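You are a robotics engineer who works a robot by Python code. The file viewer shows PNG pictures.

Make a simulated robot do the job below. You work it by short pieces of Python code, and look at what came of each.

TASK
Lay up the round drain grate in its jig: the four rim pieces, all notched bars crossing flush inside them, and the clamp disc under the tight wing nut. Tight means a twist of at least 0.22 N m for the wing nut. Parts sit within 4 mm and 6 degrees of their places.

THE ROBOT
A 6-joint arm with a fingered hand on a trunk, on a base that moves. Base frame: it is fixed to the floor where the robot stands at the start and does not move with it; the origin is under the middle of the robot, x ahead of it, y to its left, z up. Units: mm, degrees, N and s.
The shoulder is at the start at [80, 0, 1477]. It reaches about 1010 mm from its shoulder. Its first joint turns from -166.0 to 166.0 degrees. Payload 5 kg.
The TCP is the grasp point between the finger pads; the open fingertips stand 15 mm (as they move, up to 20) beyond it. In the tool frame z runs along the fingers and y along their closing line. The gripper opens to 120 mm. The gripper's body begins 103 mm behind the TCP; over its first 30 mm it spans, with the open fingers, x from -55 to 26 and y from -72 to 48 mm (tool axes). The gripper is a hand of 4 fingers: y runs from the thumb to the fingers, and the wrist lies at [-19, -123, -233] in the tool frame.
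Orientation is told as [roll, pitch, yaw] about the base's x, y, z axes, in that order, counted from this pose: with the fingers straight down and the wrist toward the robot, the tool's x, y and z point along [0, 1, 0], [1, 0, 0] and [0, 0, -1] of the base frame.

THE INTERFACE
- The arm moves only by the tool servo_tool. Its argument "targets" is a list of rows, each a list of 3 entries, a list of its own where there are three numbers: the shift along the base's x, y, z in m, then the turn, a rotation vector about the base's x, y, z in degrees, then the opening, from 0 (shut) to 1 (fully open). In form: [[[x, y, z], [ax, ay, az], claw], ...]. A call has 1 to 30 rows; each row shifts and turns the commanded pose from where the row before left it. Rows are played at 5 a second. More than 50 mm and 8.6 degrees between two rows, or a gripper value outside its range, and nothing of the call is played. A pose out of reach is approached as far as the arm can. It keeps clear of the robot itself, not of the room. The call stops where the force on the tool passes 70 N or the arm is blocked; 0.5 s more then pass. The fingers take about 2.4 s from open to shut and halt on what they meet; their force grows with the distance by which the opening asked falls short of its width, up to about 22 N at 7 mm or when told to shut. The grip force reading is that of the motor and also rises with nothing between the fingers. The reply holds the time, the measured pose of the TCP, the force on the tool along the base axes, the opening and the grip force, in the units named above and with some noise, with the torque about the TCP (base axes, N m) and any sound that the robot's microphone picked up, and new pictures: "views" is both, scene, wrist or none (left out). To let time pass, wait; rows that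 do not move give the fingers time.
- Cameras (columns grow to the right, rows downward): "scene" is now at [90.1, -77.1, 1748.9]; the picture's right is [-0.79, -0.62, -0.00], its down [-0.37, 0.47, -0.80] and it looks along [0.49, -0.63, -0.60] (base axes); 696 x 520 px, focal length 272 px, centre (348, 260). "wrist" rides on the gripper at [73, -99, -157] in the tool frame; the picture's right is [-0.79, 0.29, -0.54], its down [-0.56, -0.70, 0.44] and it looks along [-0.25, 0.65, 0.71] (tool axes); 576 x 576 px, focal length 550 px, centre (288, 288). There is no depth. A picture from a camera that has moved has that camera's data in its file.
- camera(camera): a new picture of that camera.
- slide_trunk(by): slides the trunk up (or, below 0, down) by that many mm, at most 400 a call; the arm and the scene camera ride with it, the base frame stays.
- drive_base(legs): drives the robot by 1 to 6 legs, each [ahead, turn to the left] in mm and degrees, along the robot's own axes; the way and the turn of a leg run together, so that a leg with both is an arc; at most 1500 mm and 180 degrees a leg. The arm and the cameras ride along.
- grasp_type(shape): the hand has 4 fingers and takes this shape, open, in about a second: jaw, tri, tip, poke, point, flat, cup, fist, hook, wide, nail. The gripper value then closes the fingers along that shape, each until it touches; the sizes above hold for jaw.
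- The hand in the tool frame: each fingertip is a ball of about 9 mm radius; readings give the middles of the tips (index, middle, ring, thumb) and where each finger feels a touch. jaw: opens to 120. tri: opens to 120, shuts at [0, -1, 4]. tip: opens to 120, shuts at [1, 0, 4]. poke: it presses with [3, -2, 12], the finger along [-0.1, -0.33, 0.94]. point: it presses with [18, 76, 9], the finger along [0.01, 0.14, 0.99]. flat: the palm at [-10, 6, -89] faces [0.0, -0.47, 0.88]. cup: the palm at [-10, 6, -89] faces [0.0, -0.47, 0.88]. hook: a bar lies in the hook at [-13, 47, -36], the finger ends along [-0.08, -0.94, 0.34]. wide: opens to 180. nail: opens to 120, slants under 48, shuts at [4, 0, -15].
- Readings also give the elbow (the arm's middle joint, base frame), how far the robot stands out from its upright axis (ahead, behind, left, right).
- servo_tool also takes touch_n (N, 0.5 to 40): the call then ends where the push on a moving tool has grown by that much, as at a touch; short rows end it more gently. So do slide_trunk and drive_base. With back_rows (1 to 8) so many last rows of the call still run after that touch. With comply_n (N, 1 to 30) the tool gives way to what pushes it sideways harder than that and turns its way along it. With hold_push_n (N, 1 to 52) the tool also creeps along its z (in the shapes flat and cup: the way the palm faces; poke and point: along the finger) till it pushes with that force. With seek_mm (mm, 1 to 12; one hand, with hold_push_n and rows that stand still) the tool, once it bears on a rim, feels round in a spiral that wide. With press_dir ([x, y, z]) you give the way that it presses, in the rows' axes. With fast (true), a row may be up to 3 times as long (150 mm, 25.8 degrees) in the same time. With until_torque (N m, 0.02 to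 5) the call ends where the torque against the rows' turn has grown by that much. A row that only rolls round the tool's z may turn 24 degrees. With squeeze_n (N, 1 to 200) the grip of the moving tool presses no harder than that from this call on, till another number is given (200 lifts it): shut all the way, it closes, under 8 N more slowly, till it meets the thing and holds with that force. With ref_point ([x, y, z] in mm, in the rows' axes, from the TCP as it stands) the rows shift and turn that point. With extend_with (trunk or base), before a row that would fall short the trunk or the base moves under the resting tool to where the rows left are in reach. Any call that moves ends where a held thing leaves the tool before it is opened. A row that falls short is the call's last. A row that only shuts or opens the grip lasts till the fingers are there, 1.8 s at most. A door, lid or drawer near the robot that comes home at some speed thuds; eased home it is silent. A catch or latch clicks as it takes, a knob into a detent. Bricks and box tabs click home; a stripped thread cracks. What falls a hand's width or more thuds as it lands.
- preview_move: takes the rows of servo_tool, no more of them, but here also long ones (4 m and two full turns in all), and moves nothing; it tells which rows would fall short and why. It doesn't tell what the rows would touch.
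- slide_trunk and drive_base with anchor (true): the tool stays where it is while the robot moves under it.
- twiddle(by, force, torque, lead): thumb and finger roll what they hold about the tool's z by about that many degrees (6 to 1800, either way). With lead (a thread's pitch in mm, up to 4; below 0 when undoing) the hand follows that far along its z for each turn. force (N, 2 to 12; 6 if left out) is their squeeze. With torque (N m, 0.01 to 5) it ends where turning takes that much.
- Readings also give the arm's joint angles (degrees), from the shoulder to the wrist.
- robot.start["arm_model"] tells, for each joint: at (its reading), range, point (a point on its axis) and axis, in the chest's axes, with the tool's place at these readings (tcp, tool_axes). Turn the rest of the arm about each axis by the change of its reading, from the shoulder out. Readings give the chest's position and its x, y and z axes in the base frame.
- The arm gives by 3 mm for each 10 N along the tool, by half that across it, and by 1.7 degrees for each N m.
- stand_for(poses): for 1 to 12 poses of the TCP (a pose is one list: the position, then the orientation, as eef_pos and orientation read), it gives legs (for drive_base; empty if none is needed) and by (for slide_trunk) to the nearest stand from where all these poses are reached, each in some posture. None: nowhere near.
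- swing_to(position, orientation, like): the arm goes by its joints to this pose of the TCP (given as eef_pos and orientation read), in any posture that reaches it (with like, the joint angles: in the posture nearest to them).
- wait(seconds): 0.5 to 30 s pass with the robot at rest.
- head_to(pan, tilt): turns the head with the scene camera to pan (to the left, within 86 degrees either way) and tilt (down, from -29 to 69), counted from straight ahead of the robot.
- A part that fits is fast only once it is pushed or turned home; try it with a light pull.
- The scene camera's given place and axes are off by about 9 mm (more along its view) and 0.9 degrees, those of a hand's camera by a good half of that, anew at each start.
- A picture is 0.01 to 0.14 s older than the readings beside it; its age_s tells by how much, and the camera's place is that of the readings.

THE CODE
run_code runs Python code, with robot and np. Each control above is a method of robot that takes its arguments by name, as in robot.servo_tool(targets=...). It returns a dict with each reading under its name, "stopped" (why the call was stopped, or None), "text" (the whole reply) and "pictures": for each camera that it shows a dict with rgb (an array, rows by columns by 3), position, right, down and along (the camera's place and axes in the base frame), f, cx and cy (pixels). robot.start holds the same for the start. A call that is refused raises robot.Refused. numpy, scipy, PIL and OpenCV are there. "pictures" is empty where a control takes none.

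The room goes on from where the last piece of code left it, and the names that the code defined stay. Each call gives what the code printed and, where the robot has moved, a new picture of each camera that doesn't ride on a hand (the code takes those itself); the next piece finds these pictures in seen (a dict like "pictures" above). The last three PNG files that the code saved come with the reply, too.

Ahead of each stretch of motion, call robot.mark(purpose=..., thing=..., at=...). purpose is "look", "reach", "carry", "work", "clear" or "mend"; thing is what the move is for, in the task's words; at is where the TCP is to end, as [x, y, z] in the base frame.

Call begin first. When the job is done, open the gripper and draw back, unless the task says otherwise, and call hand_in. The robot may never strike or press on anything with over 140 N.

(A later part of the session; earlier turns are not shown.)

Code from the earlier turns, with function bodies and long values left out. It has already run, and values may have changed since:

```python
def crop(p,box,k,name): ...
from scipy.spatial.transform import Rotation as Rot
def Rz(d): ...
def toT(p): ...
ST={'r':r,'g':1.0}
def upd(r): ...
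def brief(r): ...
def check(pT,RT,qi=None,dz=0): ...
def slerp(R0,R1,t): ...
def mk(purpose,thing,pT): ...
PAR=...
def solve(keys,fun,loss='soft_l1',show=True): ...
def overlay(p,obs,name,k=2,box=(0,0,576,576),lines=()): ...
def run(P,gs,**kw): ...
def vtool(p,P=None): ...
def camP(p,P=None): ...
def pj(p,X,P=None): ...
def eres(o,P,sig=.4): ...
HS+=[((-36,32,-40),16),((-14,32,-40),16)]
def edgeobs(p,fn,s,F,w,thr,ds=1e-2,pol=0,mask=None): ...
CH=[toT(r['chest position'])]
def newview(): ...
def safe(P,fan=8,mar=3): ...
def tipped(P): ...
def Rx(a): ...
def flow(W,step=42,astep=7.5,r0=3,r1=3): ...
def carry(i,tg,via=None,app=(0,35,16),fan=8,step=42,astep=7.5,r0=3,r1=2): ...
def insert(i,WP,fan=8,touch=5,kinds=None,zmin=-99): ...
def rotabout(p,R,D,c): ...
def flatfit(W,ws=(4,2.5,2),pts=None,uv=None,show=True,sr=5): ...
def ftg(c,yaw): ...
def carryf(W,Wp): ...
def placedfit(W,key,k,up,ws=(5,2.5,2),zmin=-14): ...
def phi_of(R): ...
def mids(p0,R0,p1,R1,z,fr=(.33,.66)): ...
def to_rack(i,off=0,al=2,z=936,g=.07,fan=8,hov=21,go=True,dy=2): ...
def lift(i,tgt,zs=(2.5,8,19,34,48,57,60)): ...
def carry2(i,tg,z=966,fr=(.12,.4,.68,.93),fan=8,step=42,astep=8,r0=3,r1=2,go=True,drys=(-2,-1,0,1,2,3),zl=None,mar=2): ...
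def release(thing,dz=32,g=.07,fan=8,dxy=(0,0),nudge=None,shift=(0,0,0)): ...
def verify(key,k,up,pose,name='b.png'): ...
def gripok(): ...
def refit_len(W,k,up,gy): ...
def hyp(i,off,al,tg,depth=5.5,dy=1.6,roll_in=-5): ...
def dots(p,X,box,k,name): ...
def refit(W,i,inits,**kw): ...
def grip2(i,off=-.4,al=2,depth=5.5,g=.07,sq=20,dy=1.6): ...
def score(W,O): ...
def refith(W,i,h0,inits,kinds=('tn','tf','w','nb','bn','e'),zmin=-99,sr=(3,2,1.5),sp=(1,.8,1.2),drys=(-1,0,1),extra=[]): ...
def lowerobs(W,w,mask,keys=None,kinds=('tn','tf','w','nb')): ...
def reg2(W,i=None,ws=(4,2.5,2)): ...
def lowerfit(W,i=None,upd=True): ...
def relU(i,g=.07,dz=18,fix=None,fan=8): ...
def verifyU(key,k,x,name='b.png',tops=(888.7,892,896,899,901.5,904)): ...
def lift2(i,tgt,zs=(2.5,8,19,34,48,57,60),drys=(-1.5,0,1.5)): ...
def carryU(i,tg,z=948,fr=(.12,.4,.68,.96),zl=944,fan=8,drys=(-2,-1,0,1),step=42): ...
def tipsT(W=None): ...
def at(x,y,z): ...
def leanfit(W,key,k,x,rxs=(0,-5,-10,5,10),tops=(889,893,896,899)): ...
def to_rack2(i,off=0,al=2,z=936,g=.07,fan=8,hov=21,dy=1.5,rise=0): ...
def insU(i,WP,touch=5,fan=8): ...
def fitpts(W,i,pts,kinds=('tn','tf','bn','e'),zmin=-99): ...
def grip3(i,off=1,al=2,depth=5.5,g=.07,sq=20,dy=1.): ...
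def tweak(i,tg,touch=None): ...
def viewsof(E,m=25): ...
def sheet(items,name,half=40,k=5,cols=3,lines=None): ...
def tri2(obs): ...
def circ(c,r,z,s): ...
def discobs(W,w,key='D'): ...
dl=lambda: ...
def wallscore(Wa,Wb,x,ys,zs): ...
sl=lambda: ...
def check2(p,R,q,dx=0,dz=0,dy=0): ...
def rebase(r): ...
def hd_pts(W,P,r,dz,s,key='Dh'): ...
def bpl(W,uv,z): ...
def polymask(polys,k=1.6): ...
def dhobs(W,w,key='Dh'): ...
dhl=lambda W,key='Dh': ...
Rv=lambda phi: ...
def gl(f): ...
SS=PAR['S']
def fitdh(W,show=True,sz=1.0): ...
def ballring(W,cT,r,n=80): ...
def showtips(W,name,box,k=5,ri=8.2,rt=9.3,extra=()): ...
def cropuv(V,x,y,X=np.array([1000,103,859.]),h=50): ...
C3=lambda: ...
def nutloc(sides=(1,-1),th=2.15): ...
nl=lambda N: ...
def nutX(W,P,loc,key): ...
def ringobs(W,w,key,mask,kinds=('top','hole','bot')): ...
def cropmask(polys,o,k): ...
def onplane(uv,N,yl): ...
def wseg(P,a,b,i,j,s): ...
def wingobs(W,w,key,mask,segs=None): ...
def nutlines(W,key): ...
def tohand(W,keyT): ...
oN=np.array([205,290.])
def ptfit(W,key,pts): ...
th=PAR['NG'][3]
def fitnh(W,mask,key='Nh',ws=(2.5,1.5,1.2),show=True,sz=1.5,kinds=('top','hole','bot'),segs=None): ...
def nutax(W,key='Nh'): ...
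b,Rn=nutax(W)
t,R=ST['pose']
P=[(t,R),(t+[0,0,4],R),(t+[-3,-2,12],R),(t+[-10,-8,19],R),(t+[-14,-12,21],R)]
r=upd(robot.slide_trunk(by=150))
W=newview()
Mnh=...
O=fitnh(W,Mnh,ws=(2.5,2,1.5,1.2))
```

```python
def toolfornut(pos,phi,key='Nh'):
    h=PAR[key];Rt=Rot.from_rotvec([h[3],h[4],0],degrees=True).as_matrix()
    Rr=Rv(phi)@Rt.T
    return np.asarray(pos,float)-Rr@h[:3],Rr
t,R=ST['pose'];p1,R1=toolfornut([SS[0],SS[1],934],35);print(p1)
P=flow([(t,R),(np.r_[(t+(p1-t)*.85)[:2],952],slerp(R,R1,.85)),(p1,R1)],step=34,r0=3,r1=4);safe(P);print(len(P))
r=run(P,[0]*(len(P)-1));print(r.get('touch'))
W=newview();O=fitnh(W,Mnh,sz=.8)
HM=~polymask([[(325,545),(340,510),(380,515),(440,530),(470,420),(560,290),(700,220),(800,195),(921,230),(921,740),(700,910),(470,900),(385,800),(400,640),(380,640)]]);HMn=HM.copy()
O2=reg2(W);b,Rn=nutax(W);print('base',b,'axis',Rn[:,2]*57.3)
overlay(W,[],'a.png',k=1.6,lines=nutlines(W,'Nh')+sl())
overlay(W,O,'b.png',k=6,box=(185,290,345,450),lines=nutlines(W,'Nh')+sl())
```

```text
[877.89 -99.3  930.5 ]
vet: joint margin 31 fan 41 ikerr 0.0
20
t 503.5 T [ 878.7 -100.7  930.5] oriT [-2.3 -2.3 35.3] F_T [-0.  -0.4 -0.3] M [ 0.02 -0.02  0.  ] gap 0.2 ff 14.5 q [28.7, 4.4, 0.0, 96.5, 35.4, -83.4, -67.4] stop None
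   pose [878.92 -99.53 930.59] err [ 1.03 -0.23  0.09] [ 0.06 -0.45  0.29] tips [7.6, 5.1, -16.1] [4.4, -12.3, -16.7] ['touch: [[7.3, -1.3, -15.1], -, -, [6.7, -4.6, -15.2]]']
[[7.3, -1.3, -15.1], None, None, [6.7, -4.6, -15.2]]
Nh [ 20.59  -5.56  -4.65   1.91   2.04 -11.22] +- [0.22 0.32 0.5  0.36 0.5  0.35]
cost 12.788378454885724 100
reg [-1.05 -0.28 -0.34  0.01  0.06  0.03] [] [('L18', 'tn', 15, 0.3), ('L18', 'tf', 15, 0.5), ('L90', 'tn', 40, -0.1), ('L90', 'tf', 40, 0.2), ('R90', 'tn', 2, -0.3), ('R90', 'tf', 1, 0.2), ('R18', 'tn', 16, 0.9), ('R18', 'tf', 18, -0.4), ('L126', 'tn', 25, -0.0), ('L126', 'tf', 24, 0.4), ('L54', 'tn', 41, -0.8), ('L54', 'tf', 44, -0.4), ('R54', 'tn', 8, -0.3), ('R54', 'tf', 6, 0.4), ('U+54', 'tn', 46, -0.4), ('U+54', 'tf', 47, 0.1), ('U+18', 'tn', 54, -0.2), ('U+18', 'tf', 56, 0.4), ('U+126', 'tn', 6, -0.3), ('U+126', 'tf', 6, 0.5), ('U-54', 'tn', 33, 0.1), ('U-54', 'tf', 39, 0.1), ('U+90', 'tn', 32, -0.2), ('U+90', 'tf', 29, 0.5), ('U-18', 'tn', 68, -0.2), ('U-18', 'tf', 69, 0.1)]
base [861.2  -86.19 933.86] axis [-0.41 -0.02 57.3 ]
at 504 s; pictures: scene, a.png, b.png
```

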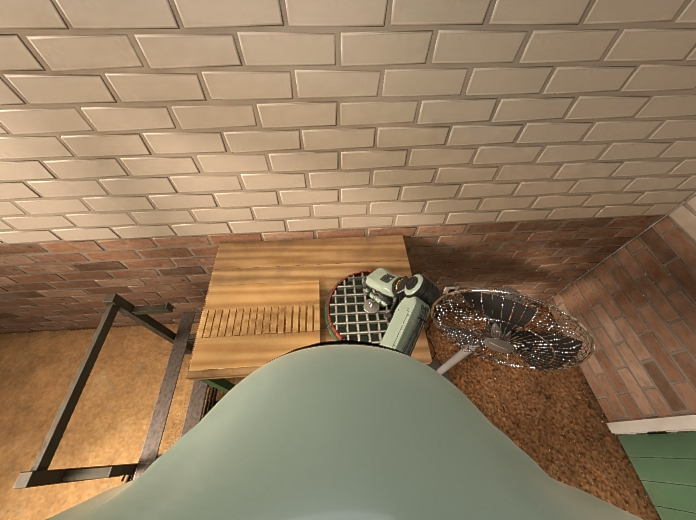

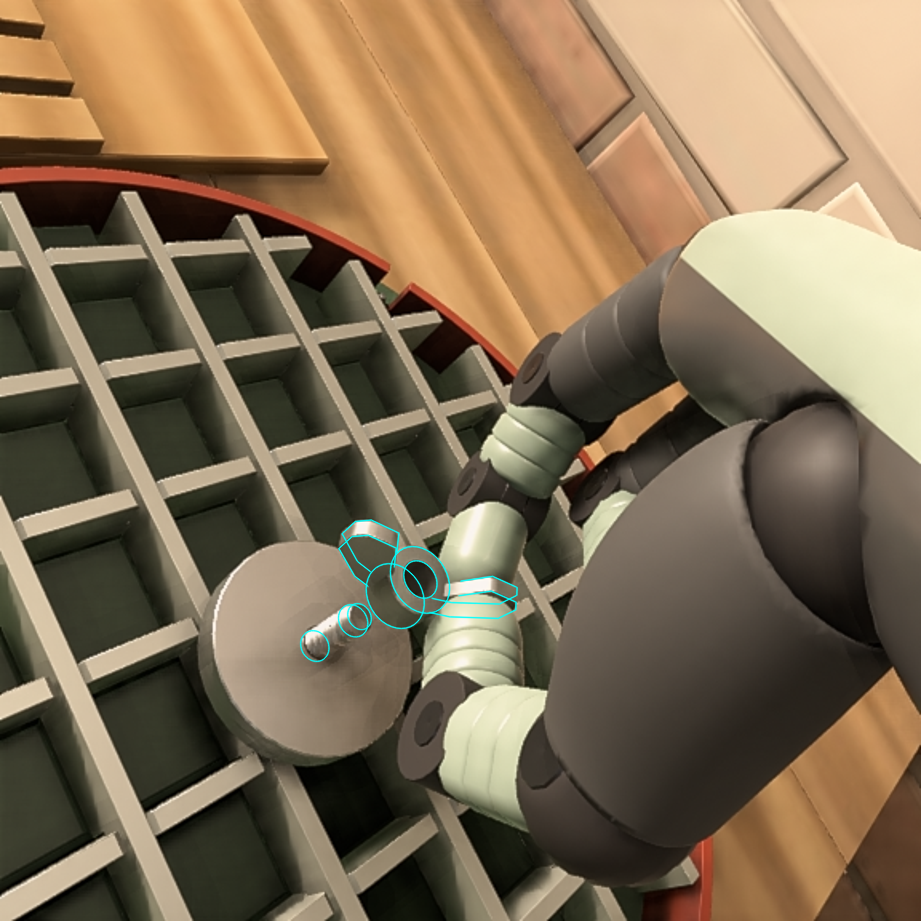

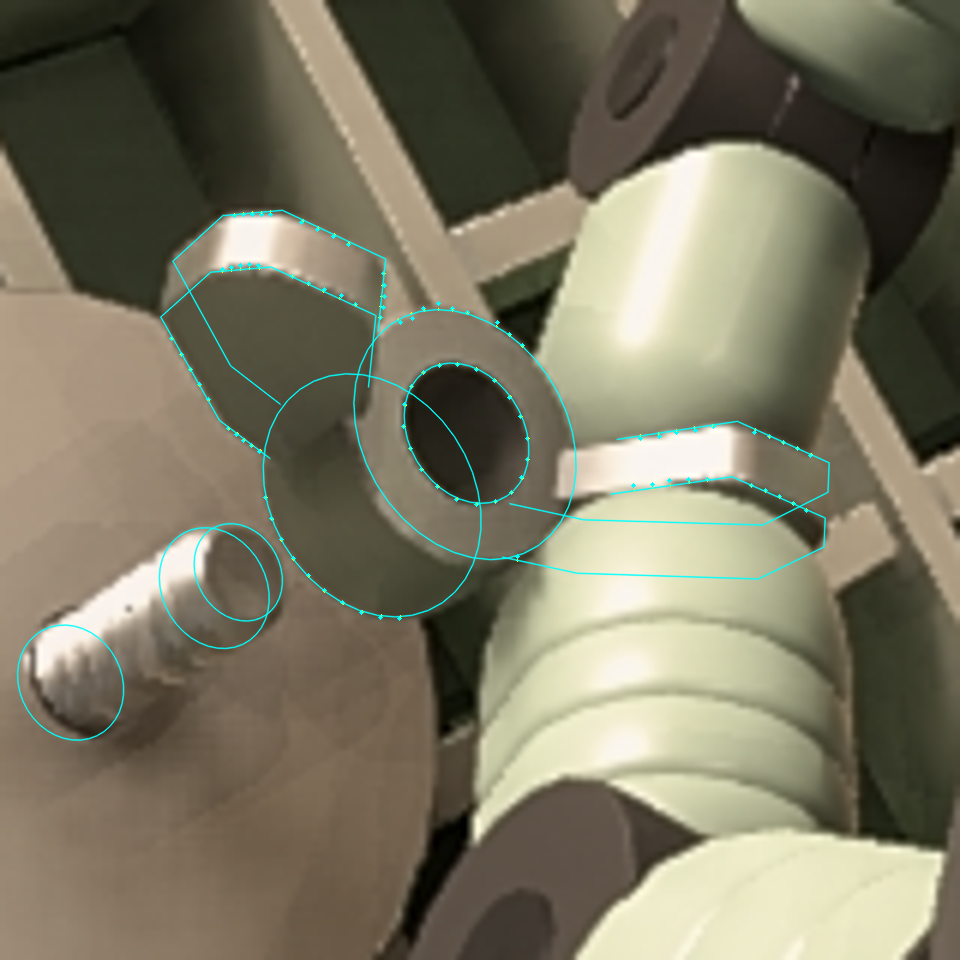

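```python
t,R=vtool(W);d=np.r_[SS[:2]-b[:2],0]
P=[(t,R)]+[(t+d*min(1,(k+1)/2)+[0,0,z-b[2]],R) for k,z in enumerate((930,925.5,922,919.5,917.5,915.5,913.5,911.5,909.5))]
r=run(P,[0]*9,touch_n=2);print(r.get('touch'))
W=newview();O=fitnh(W,Mnh,sz=.8,ws=(3,2,1.2));O2=reg2(W);b,Rn=nutax(W);print('base',b,'axis',Rn[:,2]*57.3)
overlay(W,O,'b.png',k=6,box=(185,290,345,450),lines=nutlines(W,'Nh')+sl())
crop(W,(185,290,345,450),6,'a.png')
```

```text
t 505.7 T [ 878.6 -100.6  907.9] oriT [-2.3 -2.1 35.3] F_T [0.1 0.3 0.1] M [ 0.05  0.03 -0.01] gap 0.2 ff 13.7 q [28.7, 4.2, 0.0, 92.7, 35.5, -80.2, -69.6] stop None
   pose [878.63 -99.74 907.06] err [ 0.68 -0.47  1.17] [-0.1   0.12 -0.14] tips [7.6, 5.1, -16.1] [4.4, -12.3, -16.7] ['touch: [[6.9, -0.5, -14.8], -, -, [7.4, -4.7, -14.8]]']
[[6.9, -0.5, -14.8], None, None, [7.4, -4.7, -14.8]]
Nh [ 20.7   -5.65  -4.82   1.9    2.02 -11.05] +- [0.22 0.32 0.5  0.36 0.52 0.35]
cost 14.663998976412126 102
reg [-0.9  -0.   -0.79 -0.    0.04  0.11] [] [('L18', 'tn', 16, 0.3), ('L18', 'tf', 21, 0.5), ('L90', 'tn', 42, -0.1), ('L90', 'tf', 41, 0.1), ('R90', 'tn', 1, -0.6), ('R90', 'tf', 2, 0.1), ('R18', 'tn', 18, 1.2), ('R18', 'tf', 20, -0.5), ('L126', 'tn', 26, 0.1), ('L126', 'tf', 26, 0.4), ('L54', 'tn', 38, -0.8), ('L54', 'tf', 40, -0.5), ('R54', 'tn', 5, 0.5), ('R54', 'tf', 4, 0.3), ('U+54', 'tn', 47, -0.4), ('U+54', 'tf', 44, 0.2), ('U+18', 'tn', 48, -0.1), ('U+18', 'tf', 49, 0.4), ('U+126', 'tn', 4, -0.4), ('U+126', 'tf', 3, 0.4), ('U-54', 'tn', 40, 0.0), ('U-54', 'tf', 46, 0.1), ('U+90', 'tn', 29, -0.1), ('U+90', 'tf', 26, 0.5), ('U-18', 'tn', 73, -0.3), ('U-18', 'tf', 69, 0.1)]
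base [860.94 -86.07 910.07] axis [-0.27  0.1  57.3 ]
at 506 s; pictures: scene, b.png, a.png
```

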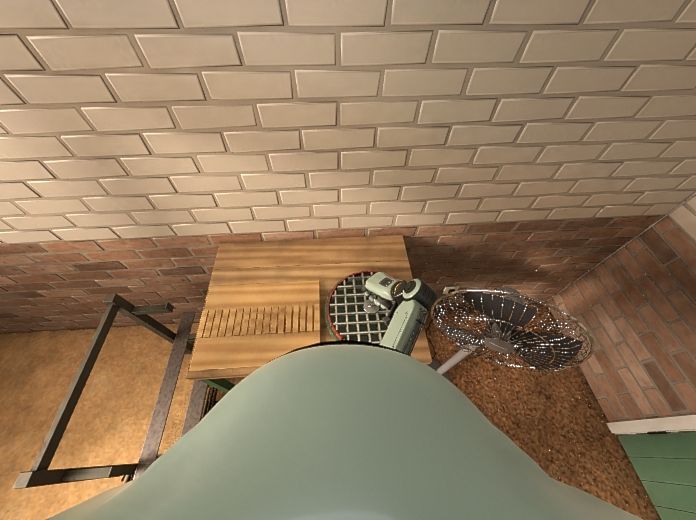

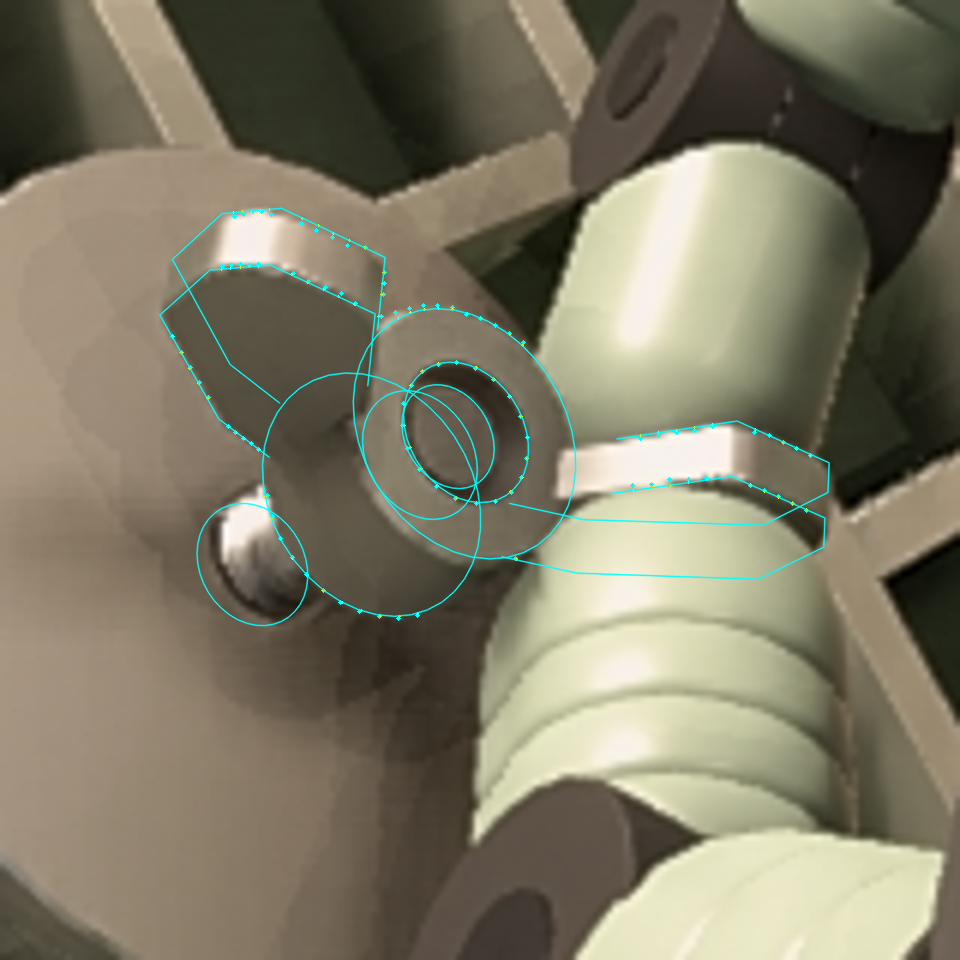

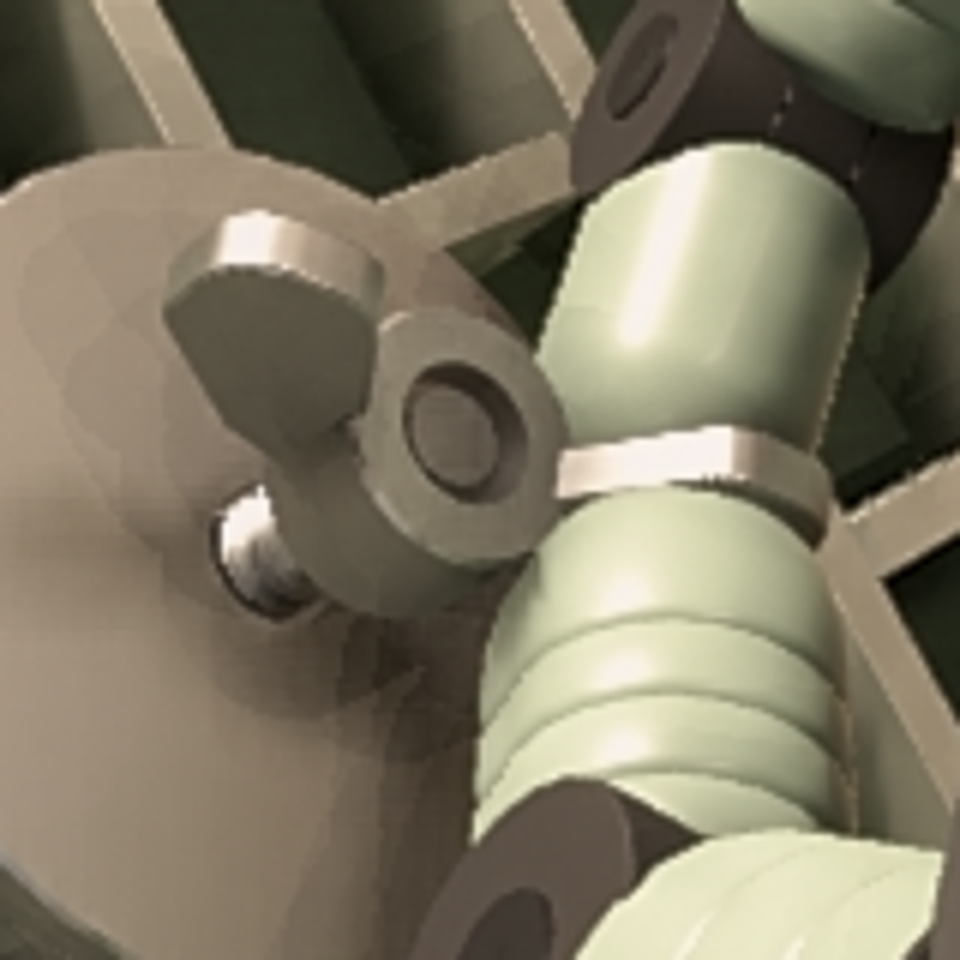

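```python
t,R=vtool(W);d=np.r_[SS[:2]-b[:2],0]*.6
P=[(t,R)]+[(t+d*min(1,(k+1)/2)+[0,0,-1.5*(k+1)],R) for k in range(8)]
r=run(P,[0]*8,touch_n=2);print(r.get('touch'))
W=newview();O=fitnh(W,Mnh,sz=.8,ws=(3,2,1.2),kinds=('top','bot'));O2=reg2(W);b,Rn=nutax(W);print('base',b,'axis',Rn[:,2]*57.3)
overlay(W,O,'b.png',k=6,box=(185,290,345,450),lines=nutlines(W,'Nh')+sl())
crop(W,(185,290,345,450),6,'a.png')
```

```text
t 507.4 T [878.8 -99.2 899.5] oriT [-2.3 -2.1 35.3] F_T [0.1 0.9 0.7] M [-0.02  0.    0.02] gap 0.2 ff 13.7 q [28.6, 4.3, 0.0, 91.5, 35.6, -79.2, -70.3] stop stopped in row 6: the force on the tool changed by as much as was asked; the commanded pose now lies on the row's line, as far along as the tool got
   pose [878.89 -98.96 899.46] err [0.95 0.53 5.18] [-0.04 -0.08 -0.04] tips [7.6, 5.1, -16.1] [4.7, -12.7, -17.2] ['touch: [[7.0, -2.2, -15.1], -, -, [7.0, -5.5, -15.8]]', "stopped in row 6: the force on the tool changed by as much as was asked; the commanded pose now lies on the row's line, as far along as the tool got"]
[[7.0, -2.2, -15.1], None, None, [7.0, -5.5, -15.8]]
Nh [ 21.11  -5.64  -4.95   2.17   2.97 -11.62] +- [0.25 0.37 0.55 0.38 0.61 0.4 ]
cost 18.083567689547873 81
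reg [-0.66 -0.62  0.05 -0.01  0.06  0.07] [] [('L18', 'tn', 19, 0.4), ('L18', 'tf', 19, 0.6), ('L90', 'tn', 42, -0.2), ('L90', 'tf', 42, 0.1), ('R90', 'tn', 1, 0.6), ('R90', 'tf', 1, 0.1), ('R18', 'tn', 19, 1.3), ('R18', 'tf', 19, -0.5), ('L126', 'tn', 27, -0.0), ('L126', 'tf', 26, 0.5), ('L54', 'tn', 37, -0.8), ('L54', 'tf', 39, -0.5), ('R54', 'tn', 4, 0.5), ('R54', 'tf', 3, 0.1), ('U+54', 'tn', 45, -0.4), ('U+54', 'tf', 42, 0.2), ('U+18', 'tn', 48, -0.2), ('U+18', 'tf', 49, 0.4), ('U+126', 'tn', 4, -0.3), ('U+126', 'tf', 3, 0.4), ('U-54', 'tn', 41, -0.0), ('U-54', 'tf', 47, 0.0), ('U+90', 'tn', 29, -0.1), ('U+90', 'tf', 26, 0.5), ('U-18', 'tn', 75, -0.3), ('U-18', 'tf', 68, 0.1)]
base [861.19 -85.56 903.39] axis [ 0.47 -0.48 57.3 ]
at 507 s; pictures: scene, b.png, a.png
```

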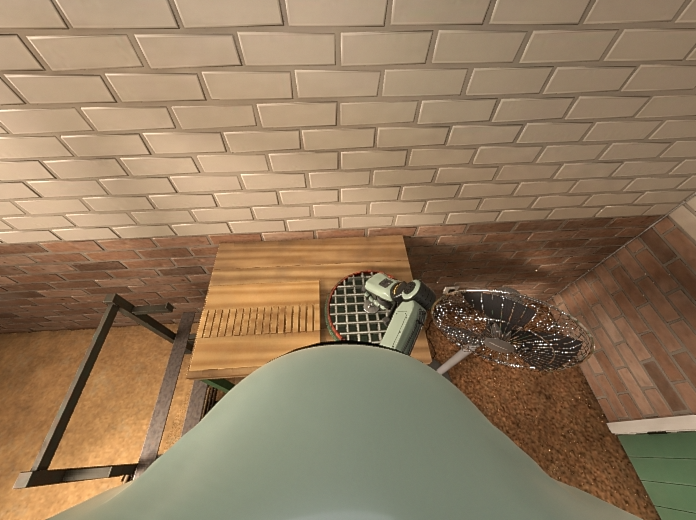

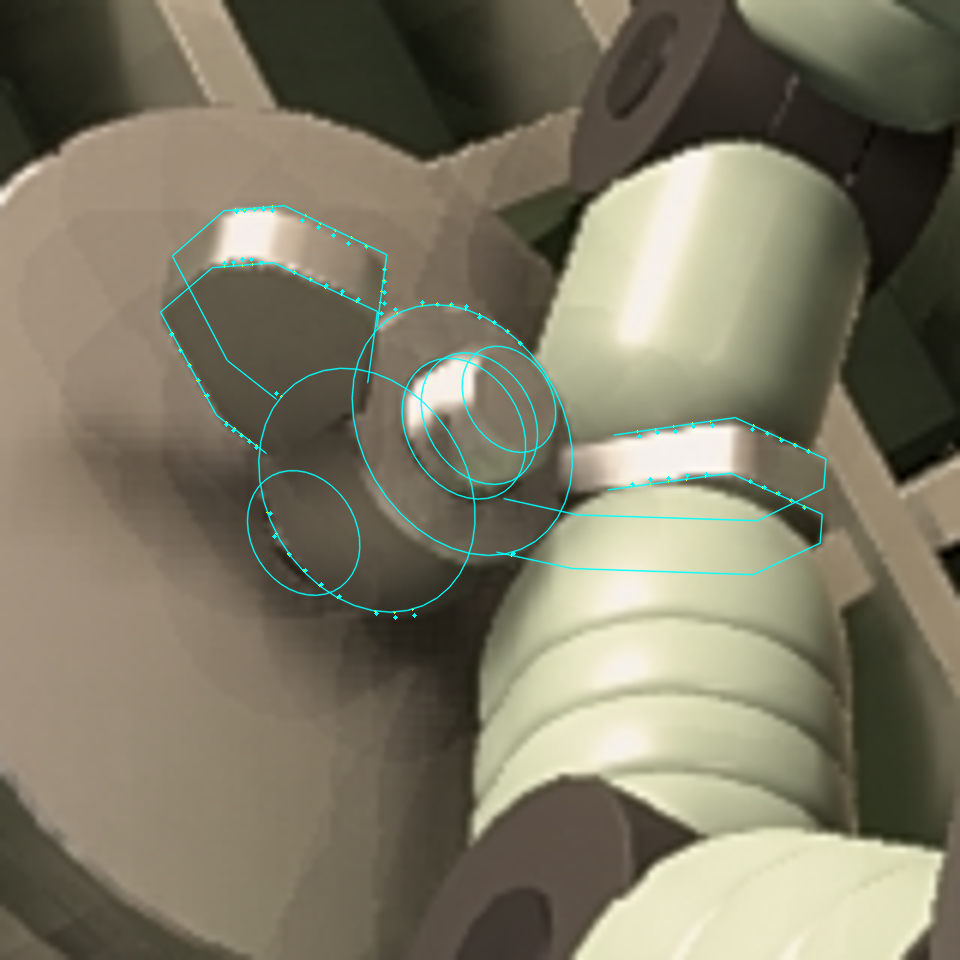

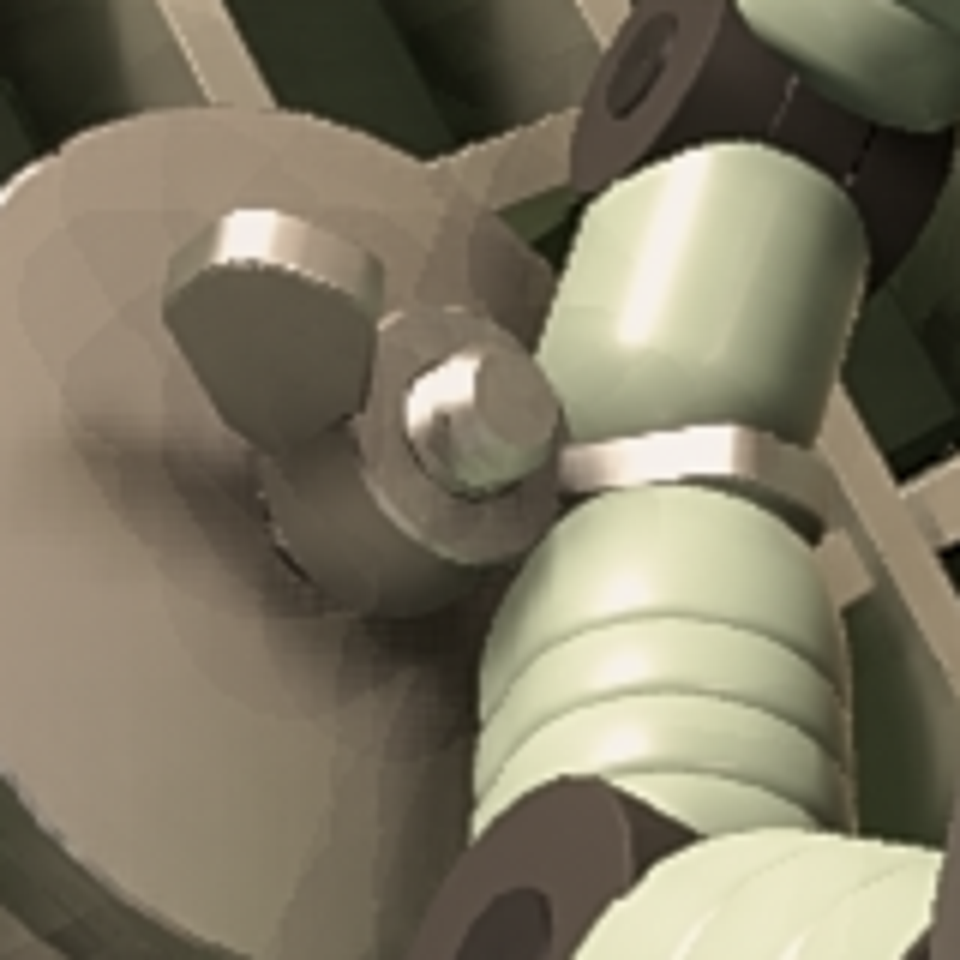

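```python
t,R=vtool(W);ax=np.array([b[0],b[1],0.]);z_start=b[2]
def about(t,R,a,ax,dz=0): return (ax+Rz(a)@(t-ax)+[0,0,dz],Rz(a)@R)
angs=-np.cumsum([4]+[8.4]*16+[3])
P=[(t,R)]+[about(t,R,a,ax) for a in angs];safe(P)
mk('work','wing nut',P[-1][0])
r=run(P,[0]*len(angs),hold_push_n=1.5,press_dir=[0,0,-1],until_torque=.15);print(r.get('touch'))
W=newview();O=fitnh(W,Mnh,sz=.8,ws=(3,2,1.2),kinds=('top','bot'))
HM=HMn&~polymask([[(200,600),(250,490),(420,470),(520,560),(480,720),(300,760)]]);O2=reg2(W);b,Rn=nutax(W);print('base',b,'axis',Rn[:,2]*57.3,'psi',np.degrees(np.arctan2(Rn[1,0],Rn[0,0])))
overlay(W,O,'b.png',k=6,box=(185,290,345,450),lines=nutlines(W,'Nh')+sl())
crop(W,(185,290,345,450),6,'a.png')
```

```text
vet: joint margin 9 fan 26 ikerr 0.0
t 511.4 T [839.2 -86.2 898.1] oriT [  -1.9   -2.  -106. ] F_T [ 0.6 -1.5  2.3] M [ 0.03 -0.01 -0.01] gap 0.2 ff 14.4 q [-4.8, 7.6, 0.0, 87.4, -38.2, -106.0, 99.0] stop None
   pose [839.53 -85.43 898.9 ] err [ 0.41 -0.2  -0.6 ] [-0.05 -0.37 -0.07] tips [8.2, 5.2, -15.4] [4.7, -12.7, -17.2] ['touch: [[7.7, 0.7, -15.5], -, -, [7.6, -4.7, -14.3]]']
[[7.7, 0.7, -15.5], None, None, [7.6, -4.7, -14.3]]
Nh [ 20.27  -4.88  -3.7    2.22   0.19 -10.55] +- [0.27 0.43 0.69 0.47 0.54 0.38]
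cost 17.708533906249524 74
reg [-0.04  0.3   0.06  0.03  0.01  0.02] [] [('L18', 'tn', 12, 0.0), ('L18', 'tf', 11, 0.7), ('R90', 'tn', 35, -0.1), ('R90', 'tf', 37, 0.1), ('R18', 'tn', 14, -0.2), ('R18', 'tf', 14, -0.0), ('R126', 'tn', 32, -0.5), ('R126', 'tf', 32, 0.3), ('L54', 'tn', 23, -0.7), ('L54', 'tf', 25, -0.0), ('R54', 'tn', 29, -0.1), ('R54', 'tf', 29, 0.0), ('U+54', 'tn', 82, -0.2), ('U+54', 'tf', 81, -0.2), ('U+18', 'tn', 62, 0.0), ('U+18', 'tf', 59, -0.1), ('U-126', 'tn', 3, 0.2), ('U-126', 'tf', 4, -0.2), ('U-54', 'tn', 5, -0.2), ('U-54', 'tf', 4, -0.2), ('U+90', 'tn', 37, 0.0), ('U+90', 'tf', 31, 0.5), ('U-18', 'tn', 47, 0.1), ('U-18', 'tf', 46, -0.0), ('U-90', 'tf', 1, 0.1)]
base [860.45 -86.   901.8 ] axis [ 1.63 -0.73 57.27] psi -5.607804028746648
at 511 s; pictures: scene, b.png, a.png
```

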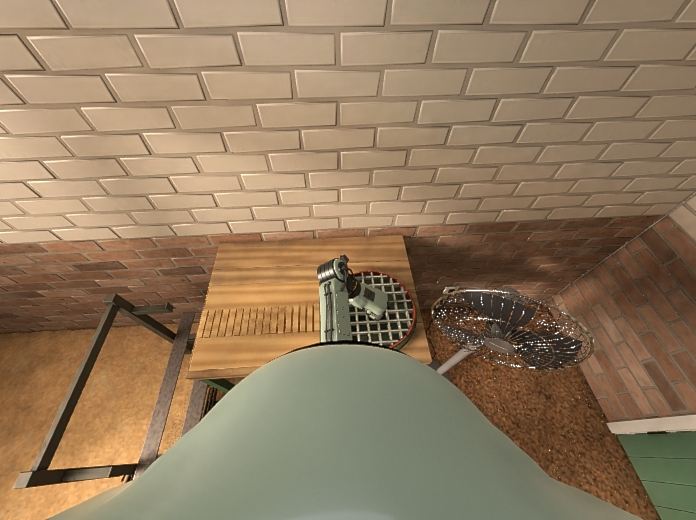

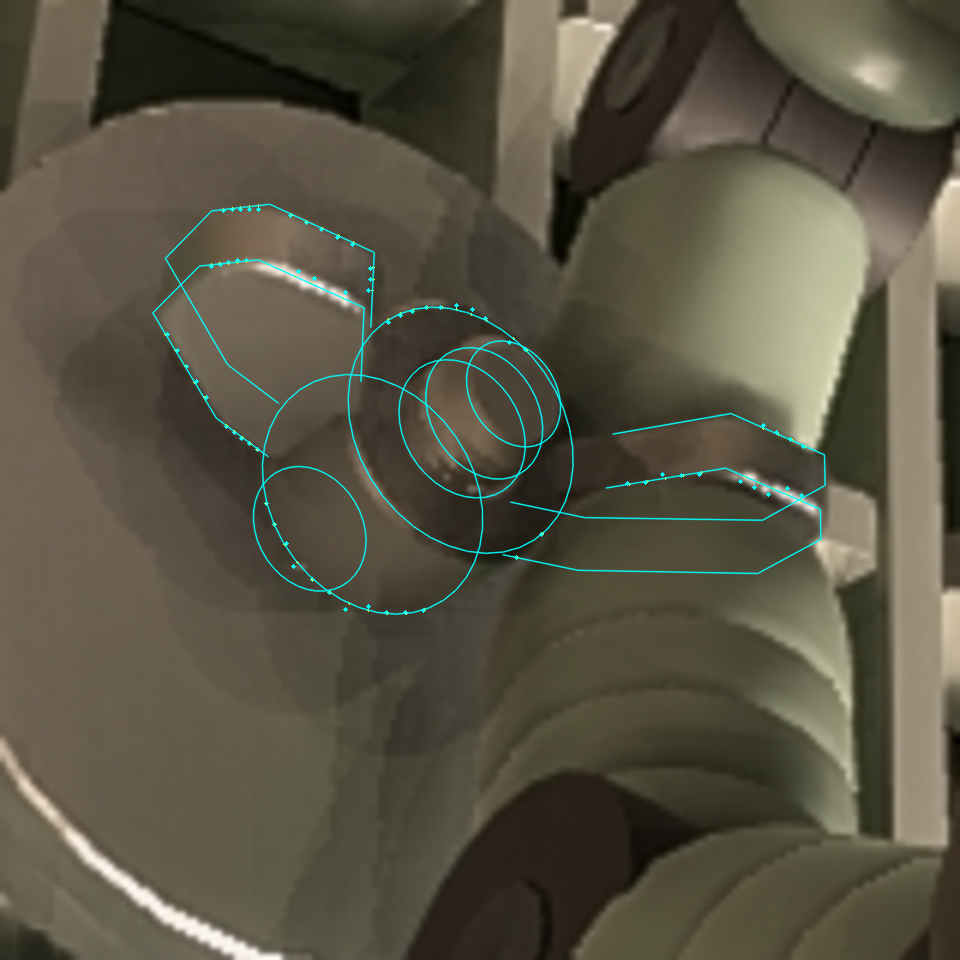

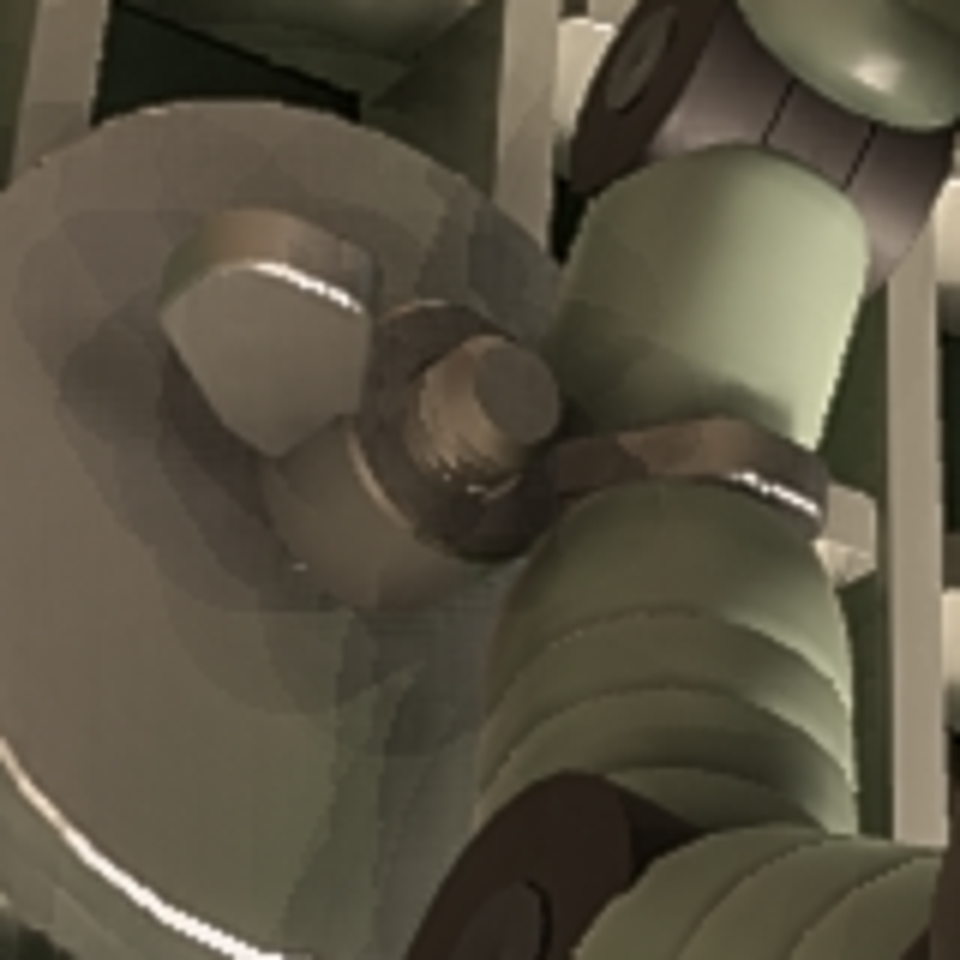

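```python
t,R=vtool(W);AX=np.array([861.2,-85.7]);TC=np.array([4.2,0,-15.9])
def hp(phi,ztip): 
    Rr=Rv(phi);return (np.r_[AX,ztip]-Rr@TC,Rr)
zt=915.3
a=hp(-98,zt)
P=[(t,R),(t,R),(t+(a[0]-t)*.25,slerp(R,a[1],.25)),(t+(a[0]-t)*.7,slerp(R,a[1],.6)),a]
g=[.1,.2,.3,.39]
for ph,gg in ((-82,.417),(-60,.417),(-38,.417),(-16,.417),(6,.417),(26,.40),(42,.32),(50,.23),(52,.14),(49,.14)):
    P.append(hp(ph,zt));g.append(gg)
safe(P)
for ph in (85,90,-110): print(ph,np.round(check(*hp(ph,zt),qi=([29,4,0,91,36,-79,-70] if ph>0 else ST['r']['joint angles']))[2:4]))
mk('reach','wing nut',P[-1][0])
try:
    r=run(P,g)
except robot.Refused as e: print('refused',e)
W=newview();print(ST['r']['fingertips'],ST['r'].get('touch'))
PAR['N']=np.array([AX[0],AX[1],902,-5.6,0,0])
overlay(W,[],'a.png',k=5,box=(185,270,385,470),lines=nutlines(W,'N')+sl()[:1]+dl()[:1])
```

```text
vet: joint margin 9 fan 20 ikerr 0.0
85 [ 9. 39.]
90 [ 8. 47.]
-110 [  9. 137.]
t 516.2 T [863.4 -88.3 898.5] oriT [-0.6  0.  48.8] F_T [-1.8 -0.1 -0.1] M [-0.01 -0.03 -0.01] gap 22.1 ff 0.3 q [28.2, 7.3, 0.0, 88.4, 36.4, -88.9, -79.8] stop None
   pose [863.99 -87.98 898.75] err [-0.38  0.47 -0.65] [-0.33 -0.43 -0.12] tips [4.3, 17.8, -15.0] [2.7, -22.1, -17.2] []
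[[4.3, 17.8, -15.0], [-11.1, -5.0, -57.5], [-32.9, -9.0, -65.5], [2.7, -22.1, -17.2]] None
at 516 s; pictures: scene, a.png
```

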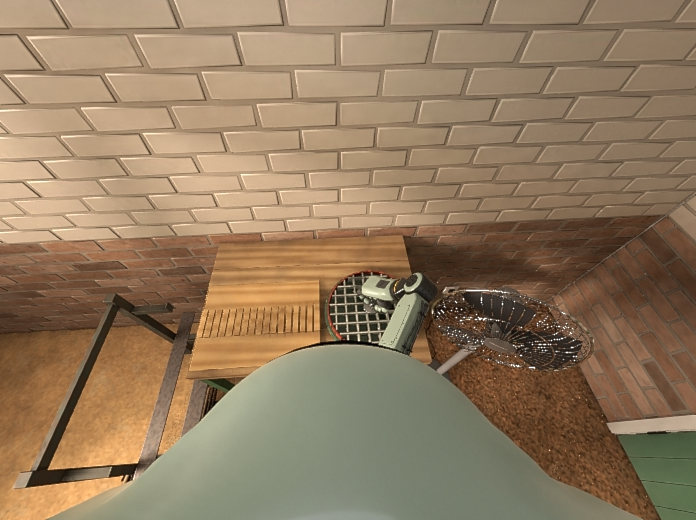

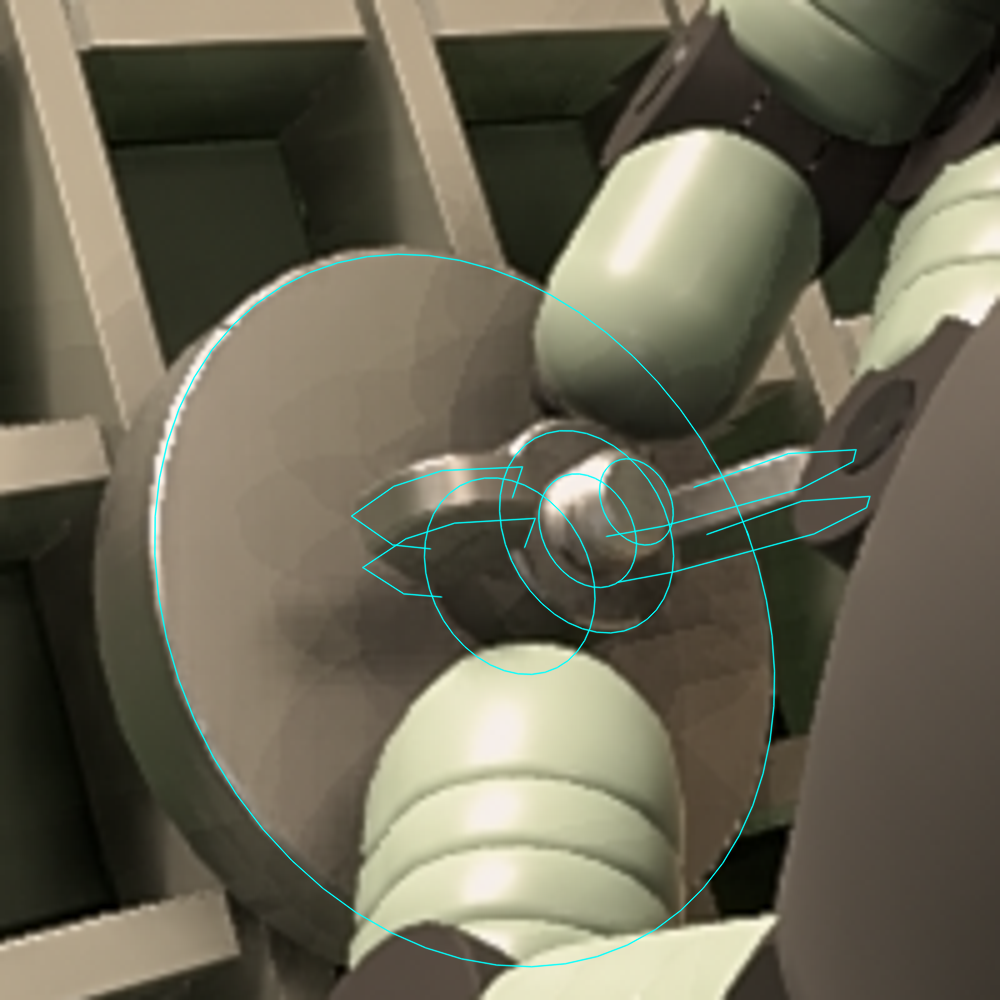

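```python
oS=np.array([185,270.])
HMs=~polymask([[(455,545),(470,420),(560,290),(700,220),(800,195),(921,230),(921,740),(700,910),(470,900),(375,820),(400,690),(440,630),(490,630),(525,700),(545,600)],[(315,620),(345,540),(420,500),(500,520),(555,620),(540,720),(470,760),(370,720)]])
Ms=cropmask([[(345,1000),(360,800),(400,700),(480,640),(570,635),(660,700),(700,1000)],[(525,400),(535,290),(600,140),(700,0),(1000,0),(1000,1000),(770,1000),(790,480),(700,445),(610,435)]],oS,5)
def segsfor(W,N):
    Rc,oc=camP(W);ol=Rz(N[3]).T@(oc-N[:3]);s=1 if ol[1]>0 else -1
    out=[]
    for a in (1,-1): out+=[(a,1,4,5),(a,-1,4,5),(a,-s,5,6),(a,-s,3,4)]+([(a,s,1,2),(a,s,0,1)] if abs(ol[1])>50 else [])
    return out
def nutz(W,psi,z,mask=None,reg=True,name='a.png',ws=(3,2,1.3)):
    global HM
    mask=Ms if mask is None else mask
    if reg:
        HM=HMs;import io,contextlib
        with contextlib.redirect_stdout(io.StringIO()): reg2(W)
    PAR['N']=np.array([SS[0],SS[1],z,psi,0,0]);n0=PAR['N'].copy()
    for w in ws:
        O=ringobs(W,w,'N',mask,('top','bot'))+wingobs(W,w,'N',mask,segsfor(W,PAR['N']))
        solve(['N'],lambda P:[eres(o,P) for o in O]+[(P['N']-n0)/[.15,.15,3,15,.3,.3]],show=w==ws[-1])
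    overlay(W,O,name,k=5,box=(185,270,385,470),lines=nutlines(W,'N')+sl()[:1]+dl()[:1])
    t,R=vtool(W);print('axis in tool',(R.T@(np.r_[SS[:2],t[2]+15.9]-t)).round(1),'reg',PAR[W['key']][:3].round(1))
    return PAR['N']
N=nutz(W,-5.6,902.2);NZ=[(-141.,N[2])]
t,R=vtool(W)
phs=[42,28,10,-8,-26,-44,-62,-80,-95,-105,-109]
P=[(t,R)]+[hp(ph,N[2]+13.3-.8*(k+1)/len(phs)) for k,ph in enumerate(phs)];safe(P)
mk('work','wing nut',P[-1][0])
r=run(P,[.14]*len(phs),until_torque=.1);print(r.get('touch'),r['fingertips'])
W=newview();crop(W,(185,270,385,470),5,'b.png')
```

```text
N [861.28 -85.84 903.05  -6.79  -0.41  -0.24] +- [0.15 0.12 0.22 0.37 0.47 0.39]
cost 19.993976140813768 45
axis in tool [  3.6   0.6 -15.9] reg [-0.3 -0.6  0.4]
vet: joint margin 9 fan 22 ikerr 0.0
t 519.4 T [856.7 -84.9 900.5] oriT [   0.2   -0.3 -109.1] F_T [ 0.2 -0.5 -0.1] M [-0.01  0.01  0.01] gap 17.7 ff 0.1 q [-4.3, 9.6, 0.0, 85.4, -36.5, -105.5, 102.6] stop None
   pose [857.15 -84.08 900.13] err [-0.08  0.25  0.48] [-0.35 -0.03 -0.06] tips [4.1, 18.1, -14.2] [3.2, -19.6, -17.0] ['touch: [[-1.5, 13.7, -13.8], -, -, [11.2, -14.2, -16.9]]']
[[-1.5, 13.7, -13.8], None, None, [11.2, -14.2, -16.9]] [[4.1, 18.1, -14.2], [-10.5, -3.5, -56.9], [-32.7, -8.6, -65.0], [3.2, -19.6, -17.0]]
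at 519 s; pictures: scene, a.png, b.png
```

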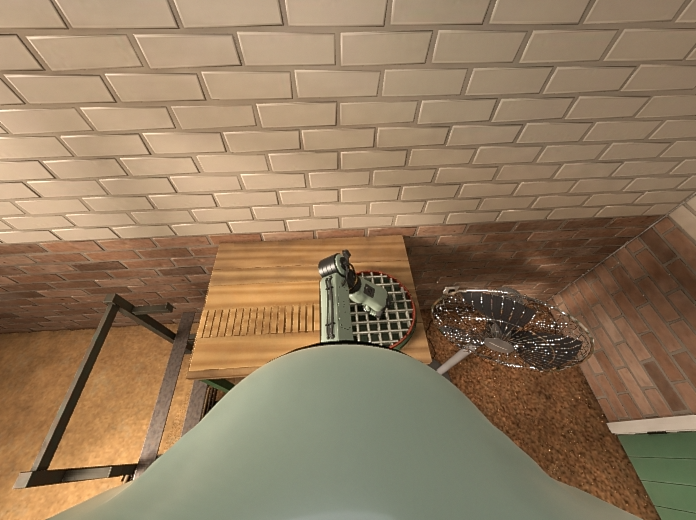

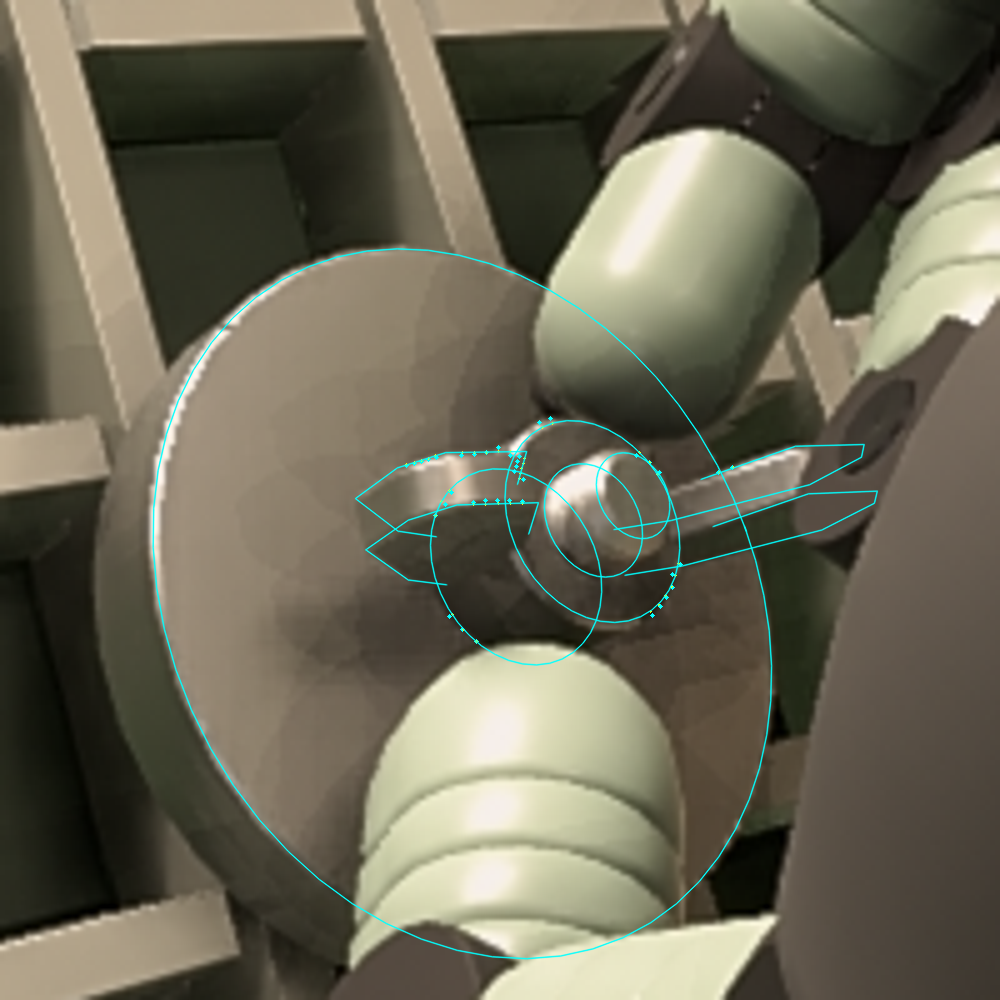

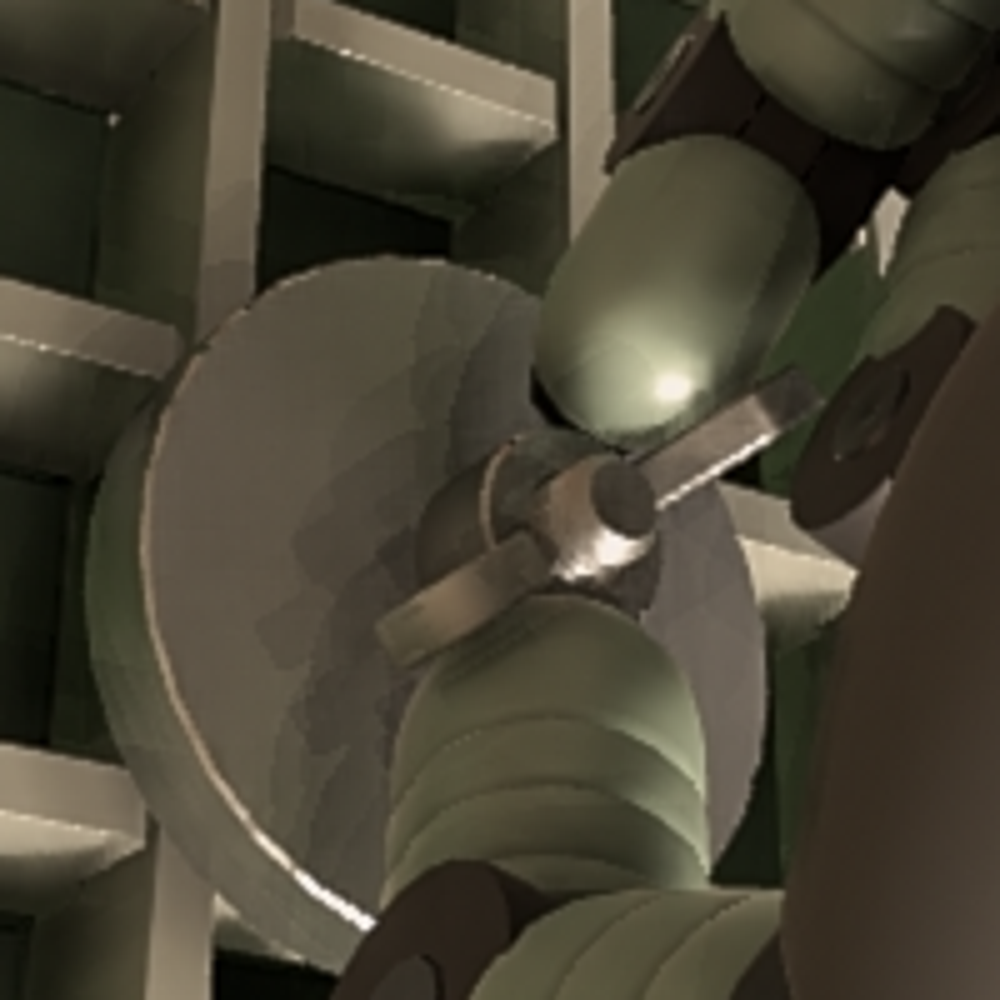

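```python
Ms2=cropmask([[(375,1000),(385,760),(430,660),(520,590),(600,588),(680,640),(720,800),(720,1000)],[(522,400),(532,290),(600,140),(700,0),(1000,0),(1000,1000),(770,1000),(785,480),(830,400),(800,355),(740,385),(640,450),(580,432)]],oS,5)
N=nutz(W,-146,902.3,mask=Ms2);Wst1=W
def stud_up(W):
    # height of the stud's top over the hub's top, from this picture alone
    F=W['rgb'].astype(float);PAR['Sx']=np.array([PAR['S'][2],3.2])
    for w in (2,1.2):
        o=edgeobs(W,lambda P,s:circ(PAR['N'],P['Sx'][1],P['Sx'][0],s),np.linspace(0,6.28,20,endpoint=False),F,w,2.);o['sig']=.4;o['neff']=8
        solve(['Sx'],lambda P:[eres(o,P),(P['Sx']-[918.2,3.1])/[2,.2]],show=False)
    print('stud top',PAR['Sx'],'-> base by stud',PAR['N'][2]-(PAR['Sx'][0]-918.2))
stud_up(W)
```

```text
N [ 861.33  -85.66  902.4  -142.57   -0.36   -0.28] +- [0.13 0.12 0.22 0.2  0.41 0.43]
cost 6.699749519464531 55
axis in tool [  4.1   0.  -15.9] reg [ 0.3 -0.3 -0.4]
stud top [918.6    2.91] -> base by stud 902.0002881093159
at 519 s; pictures: a.png
```

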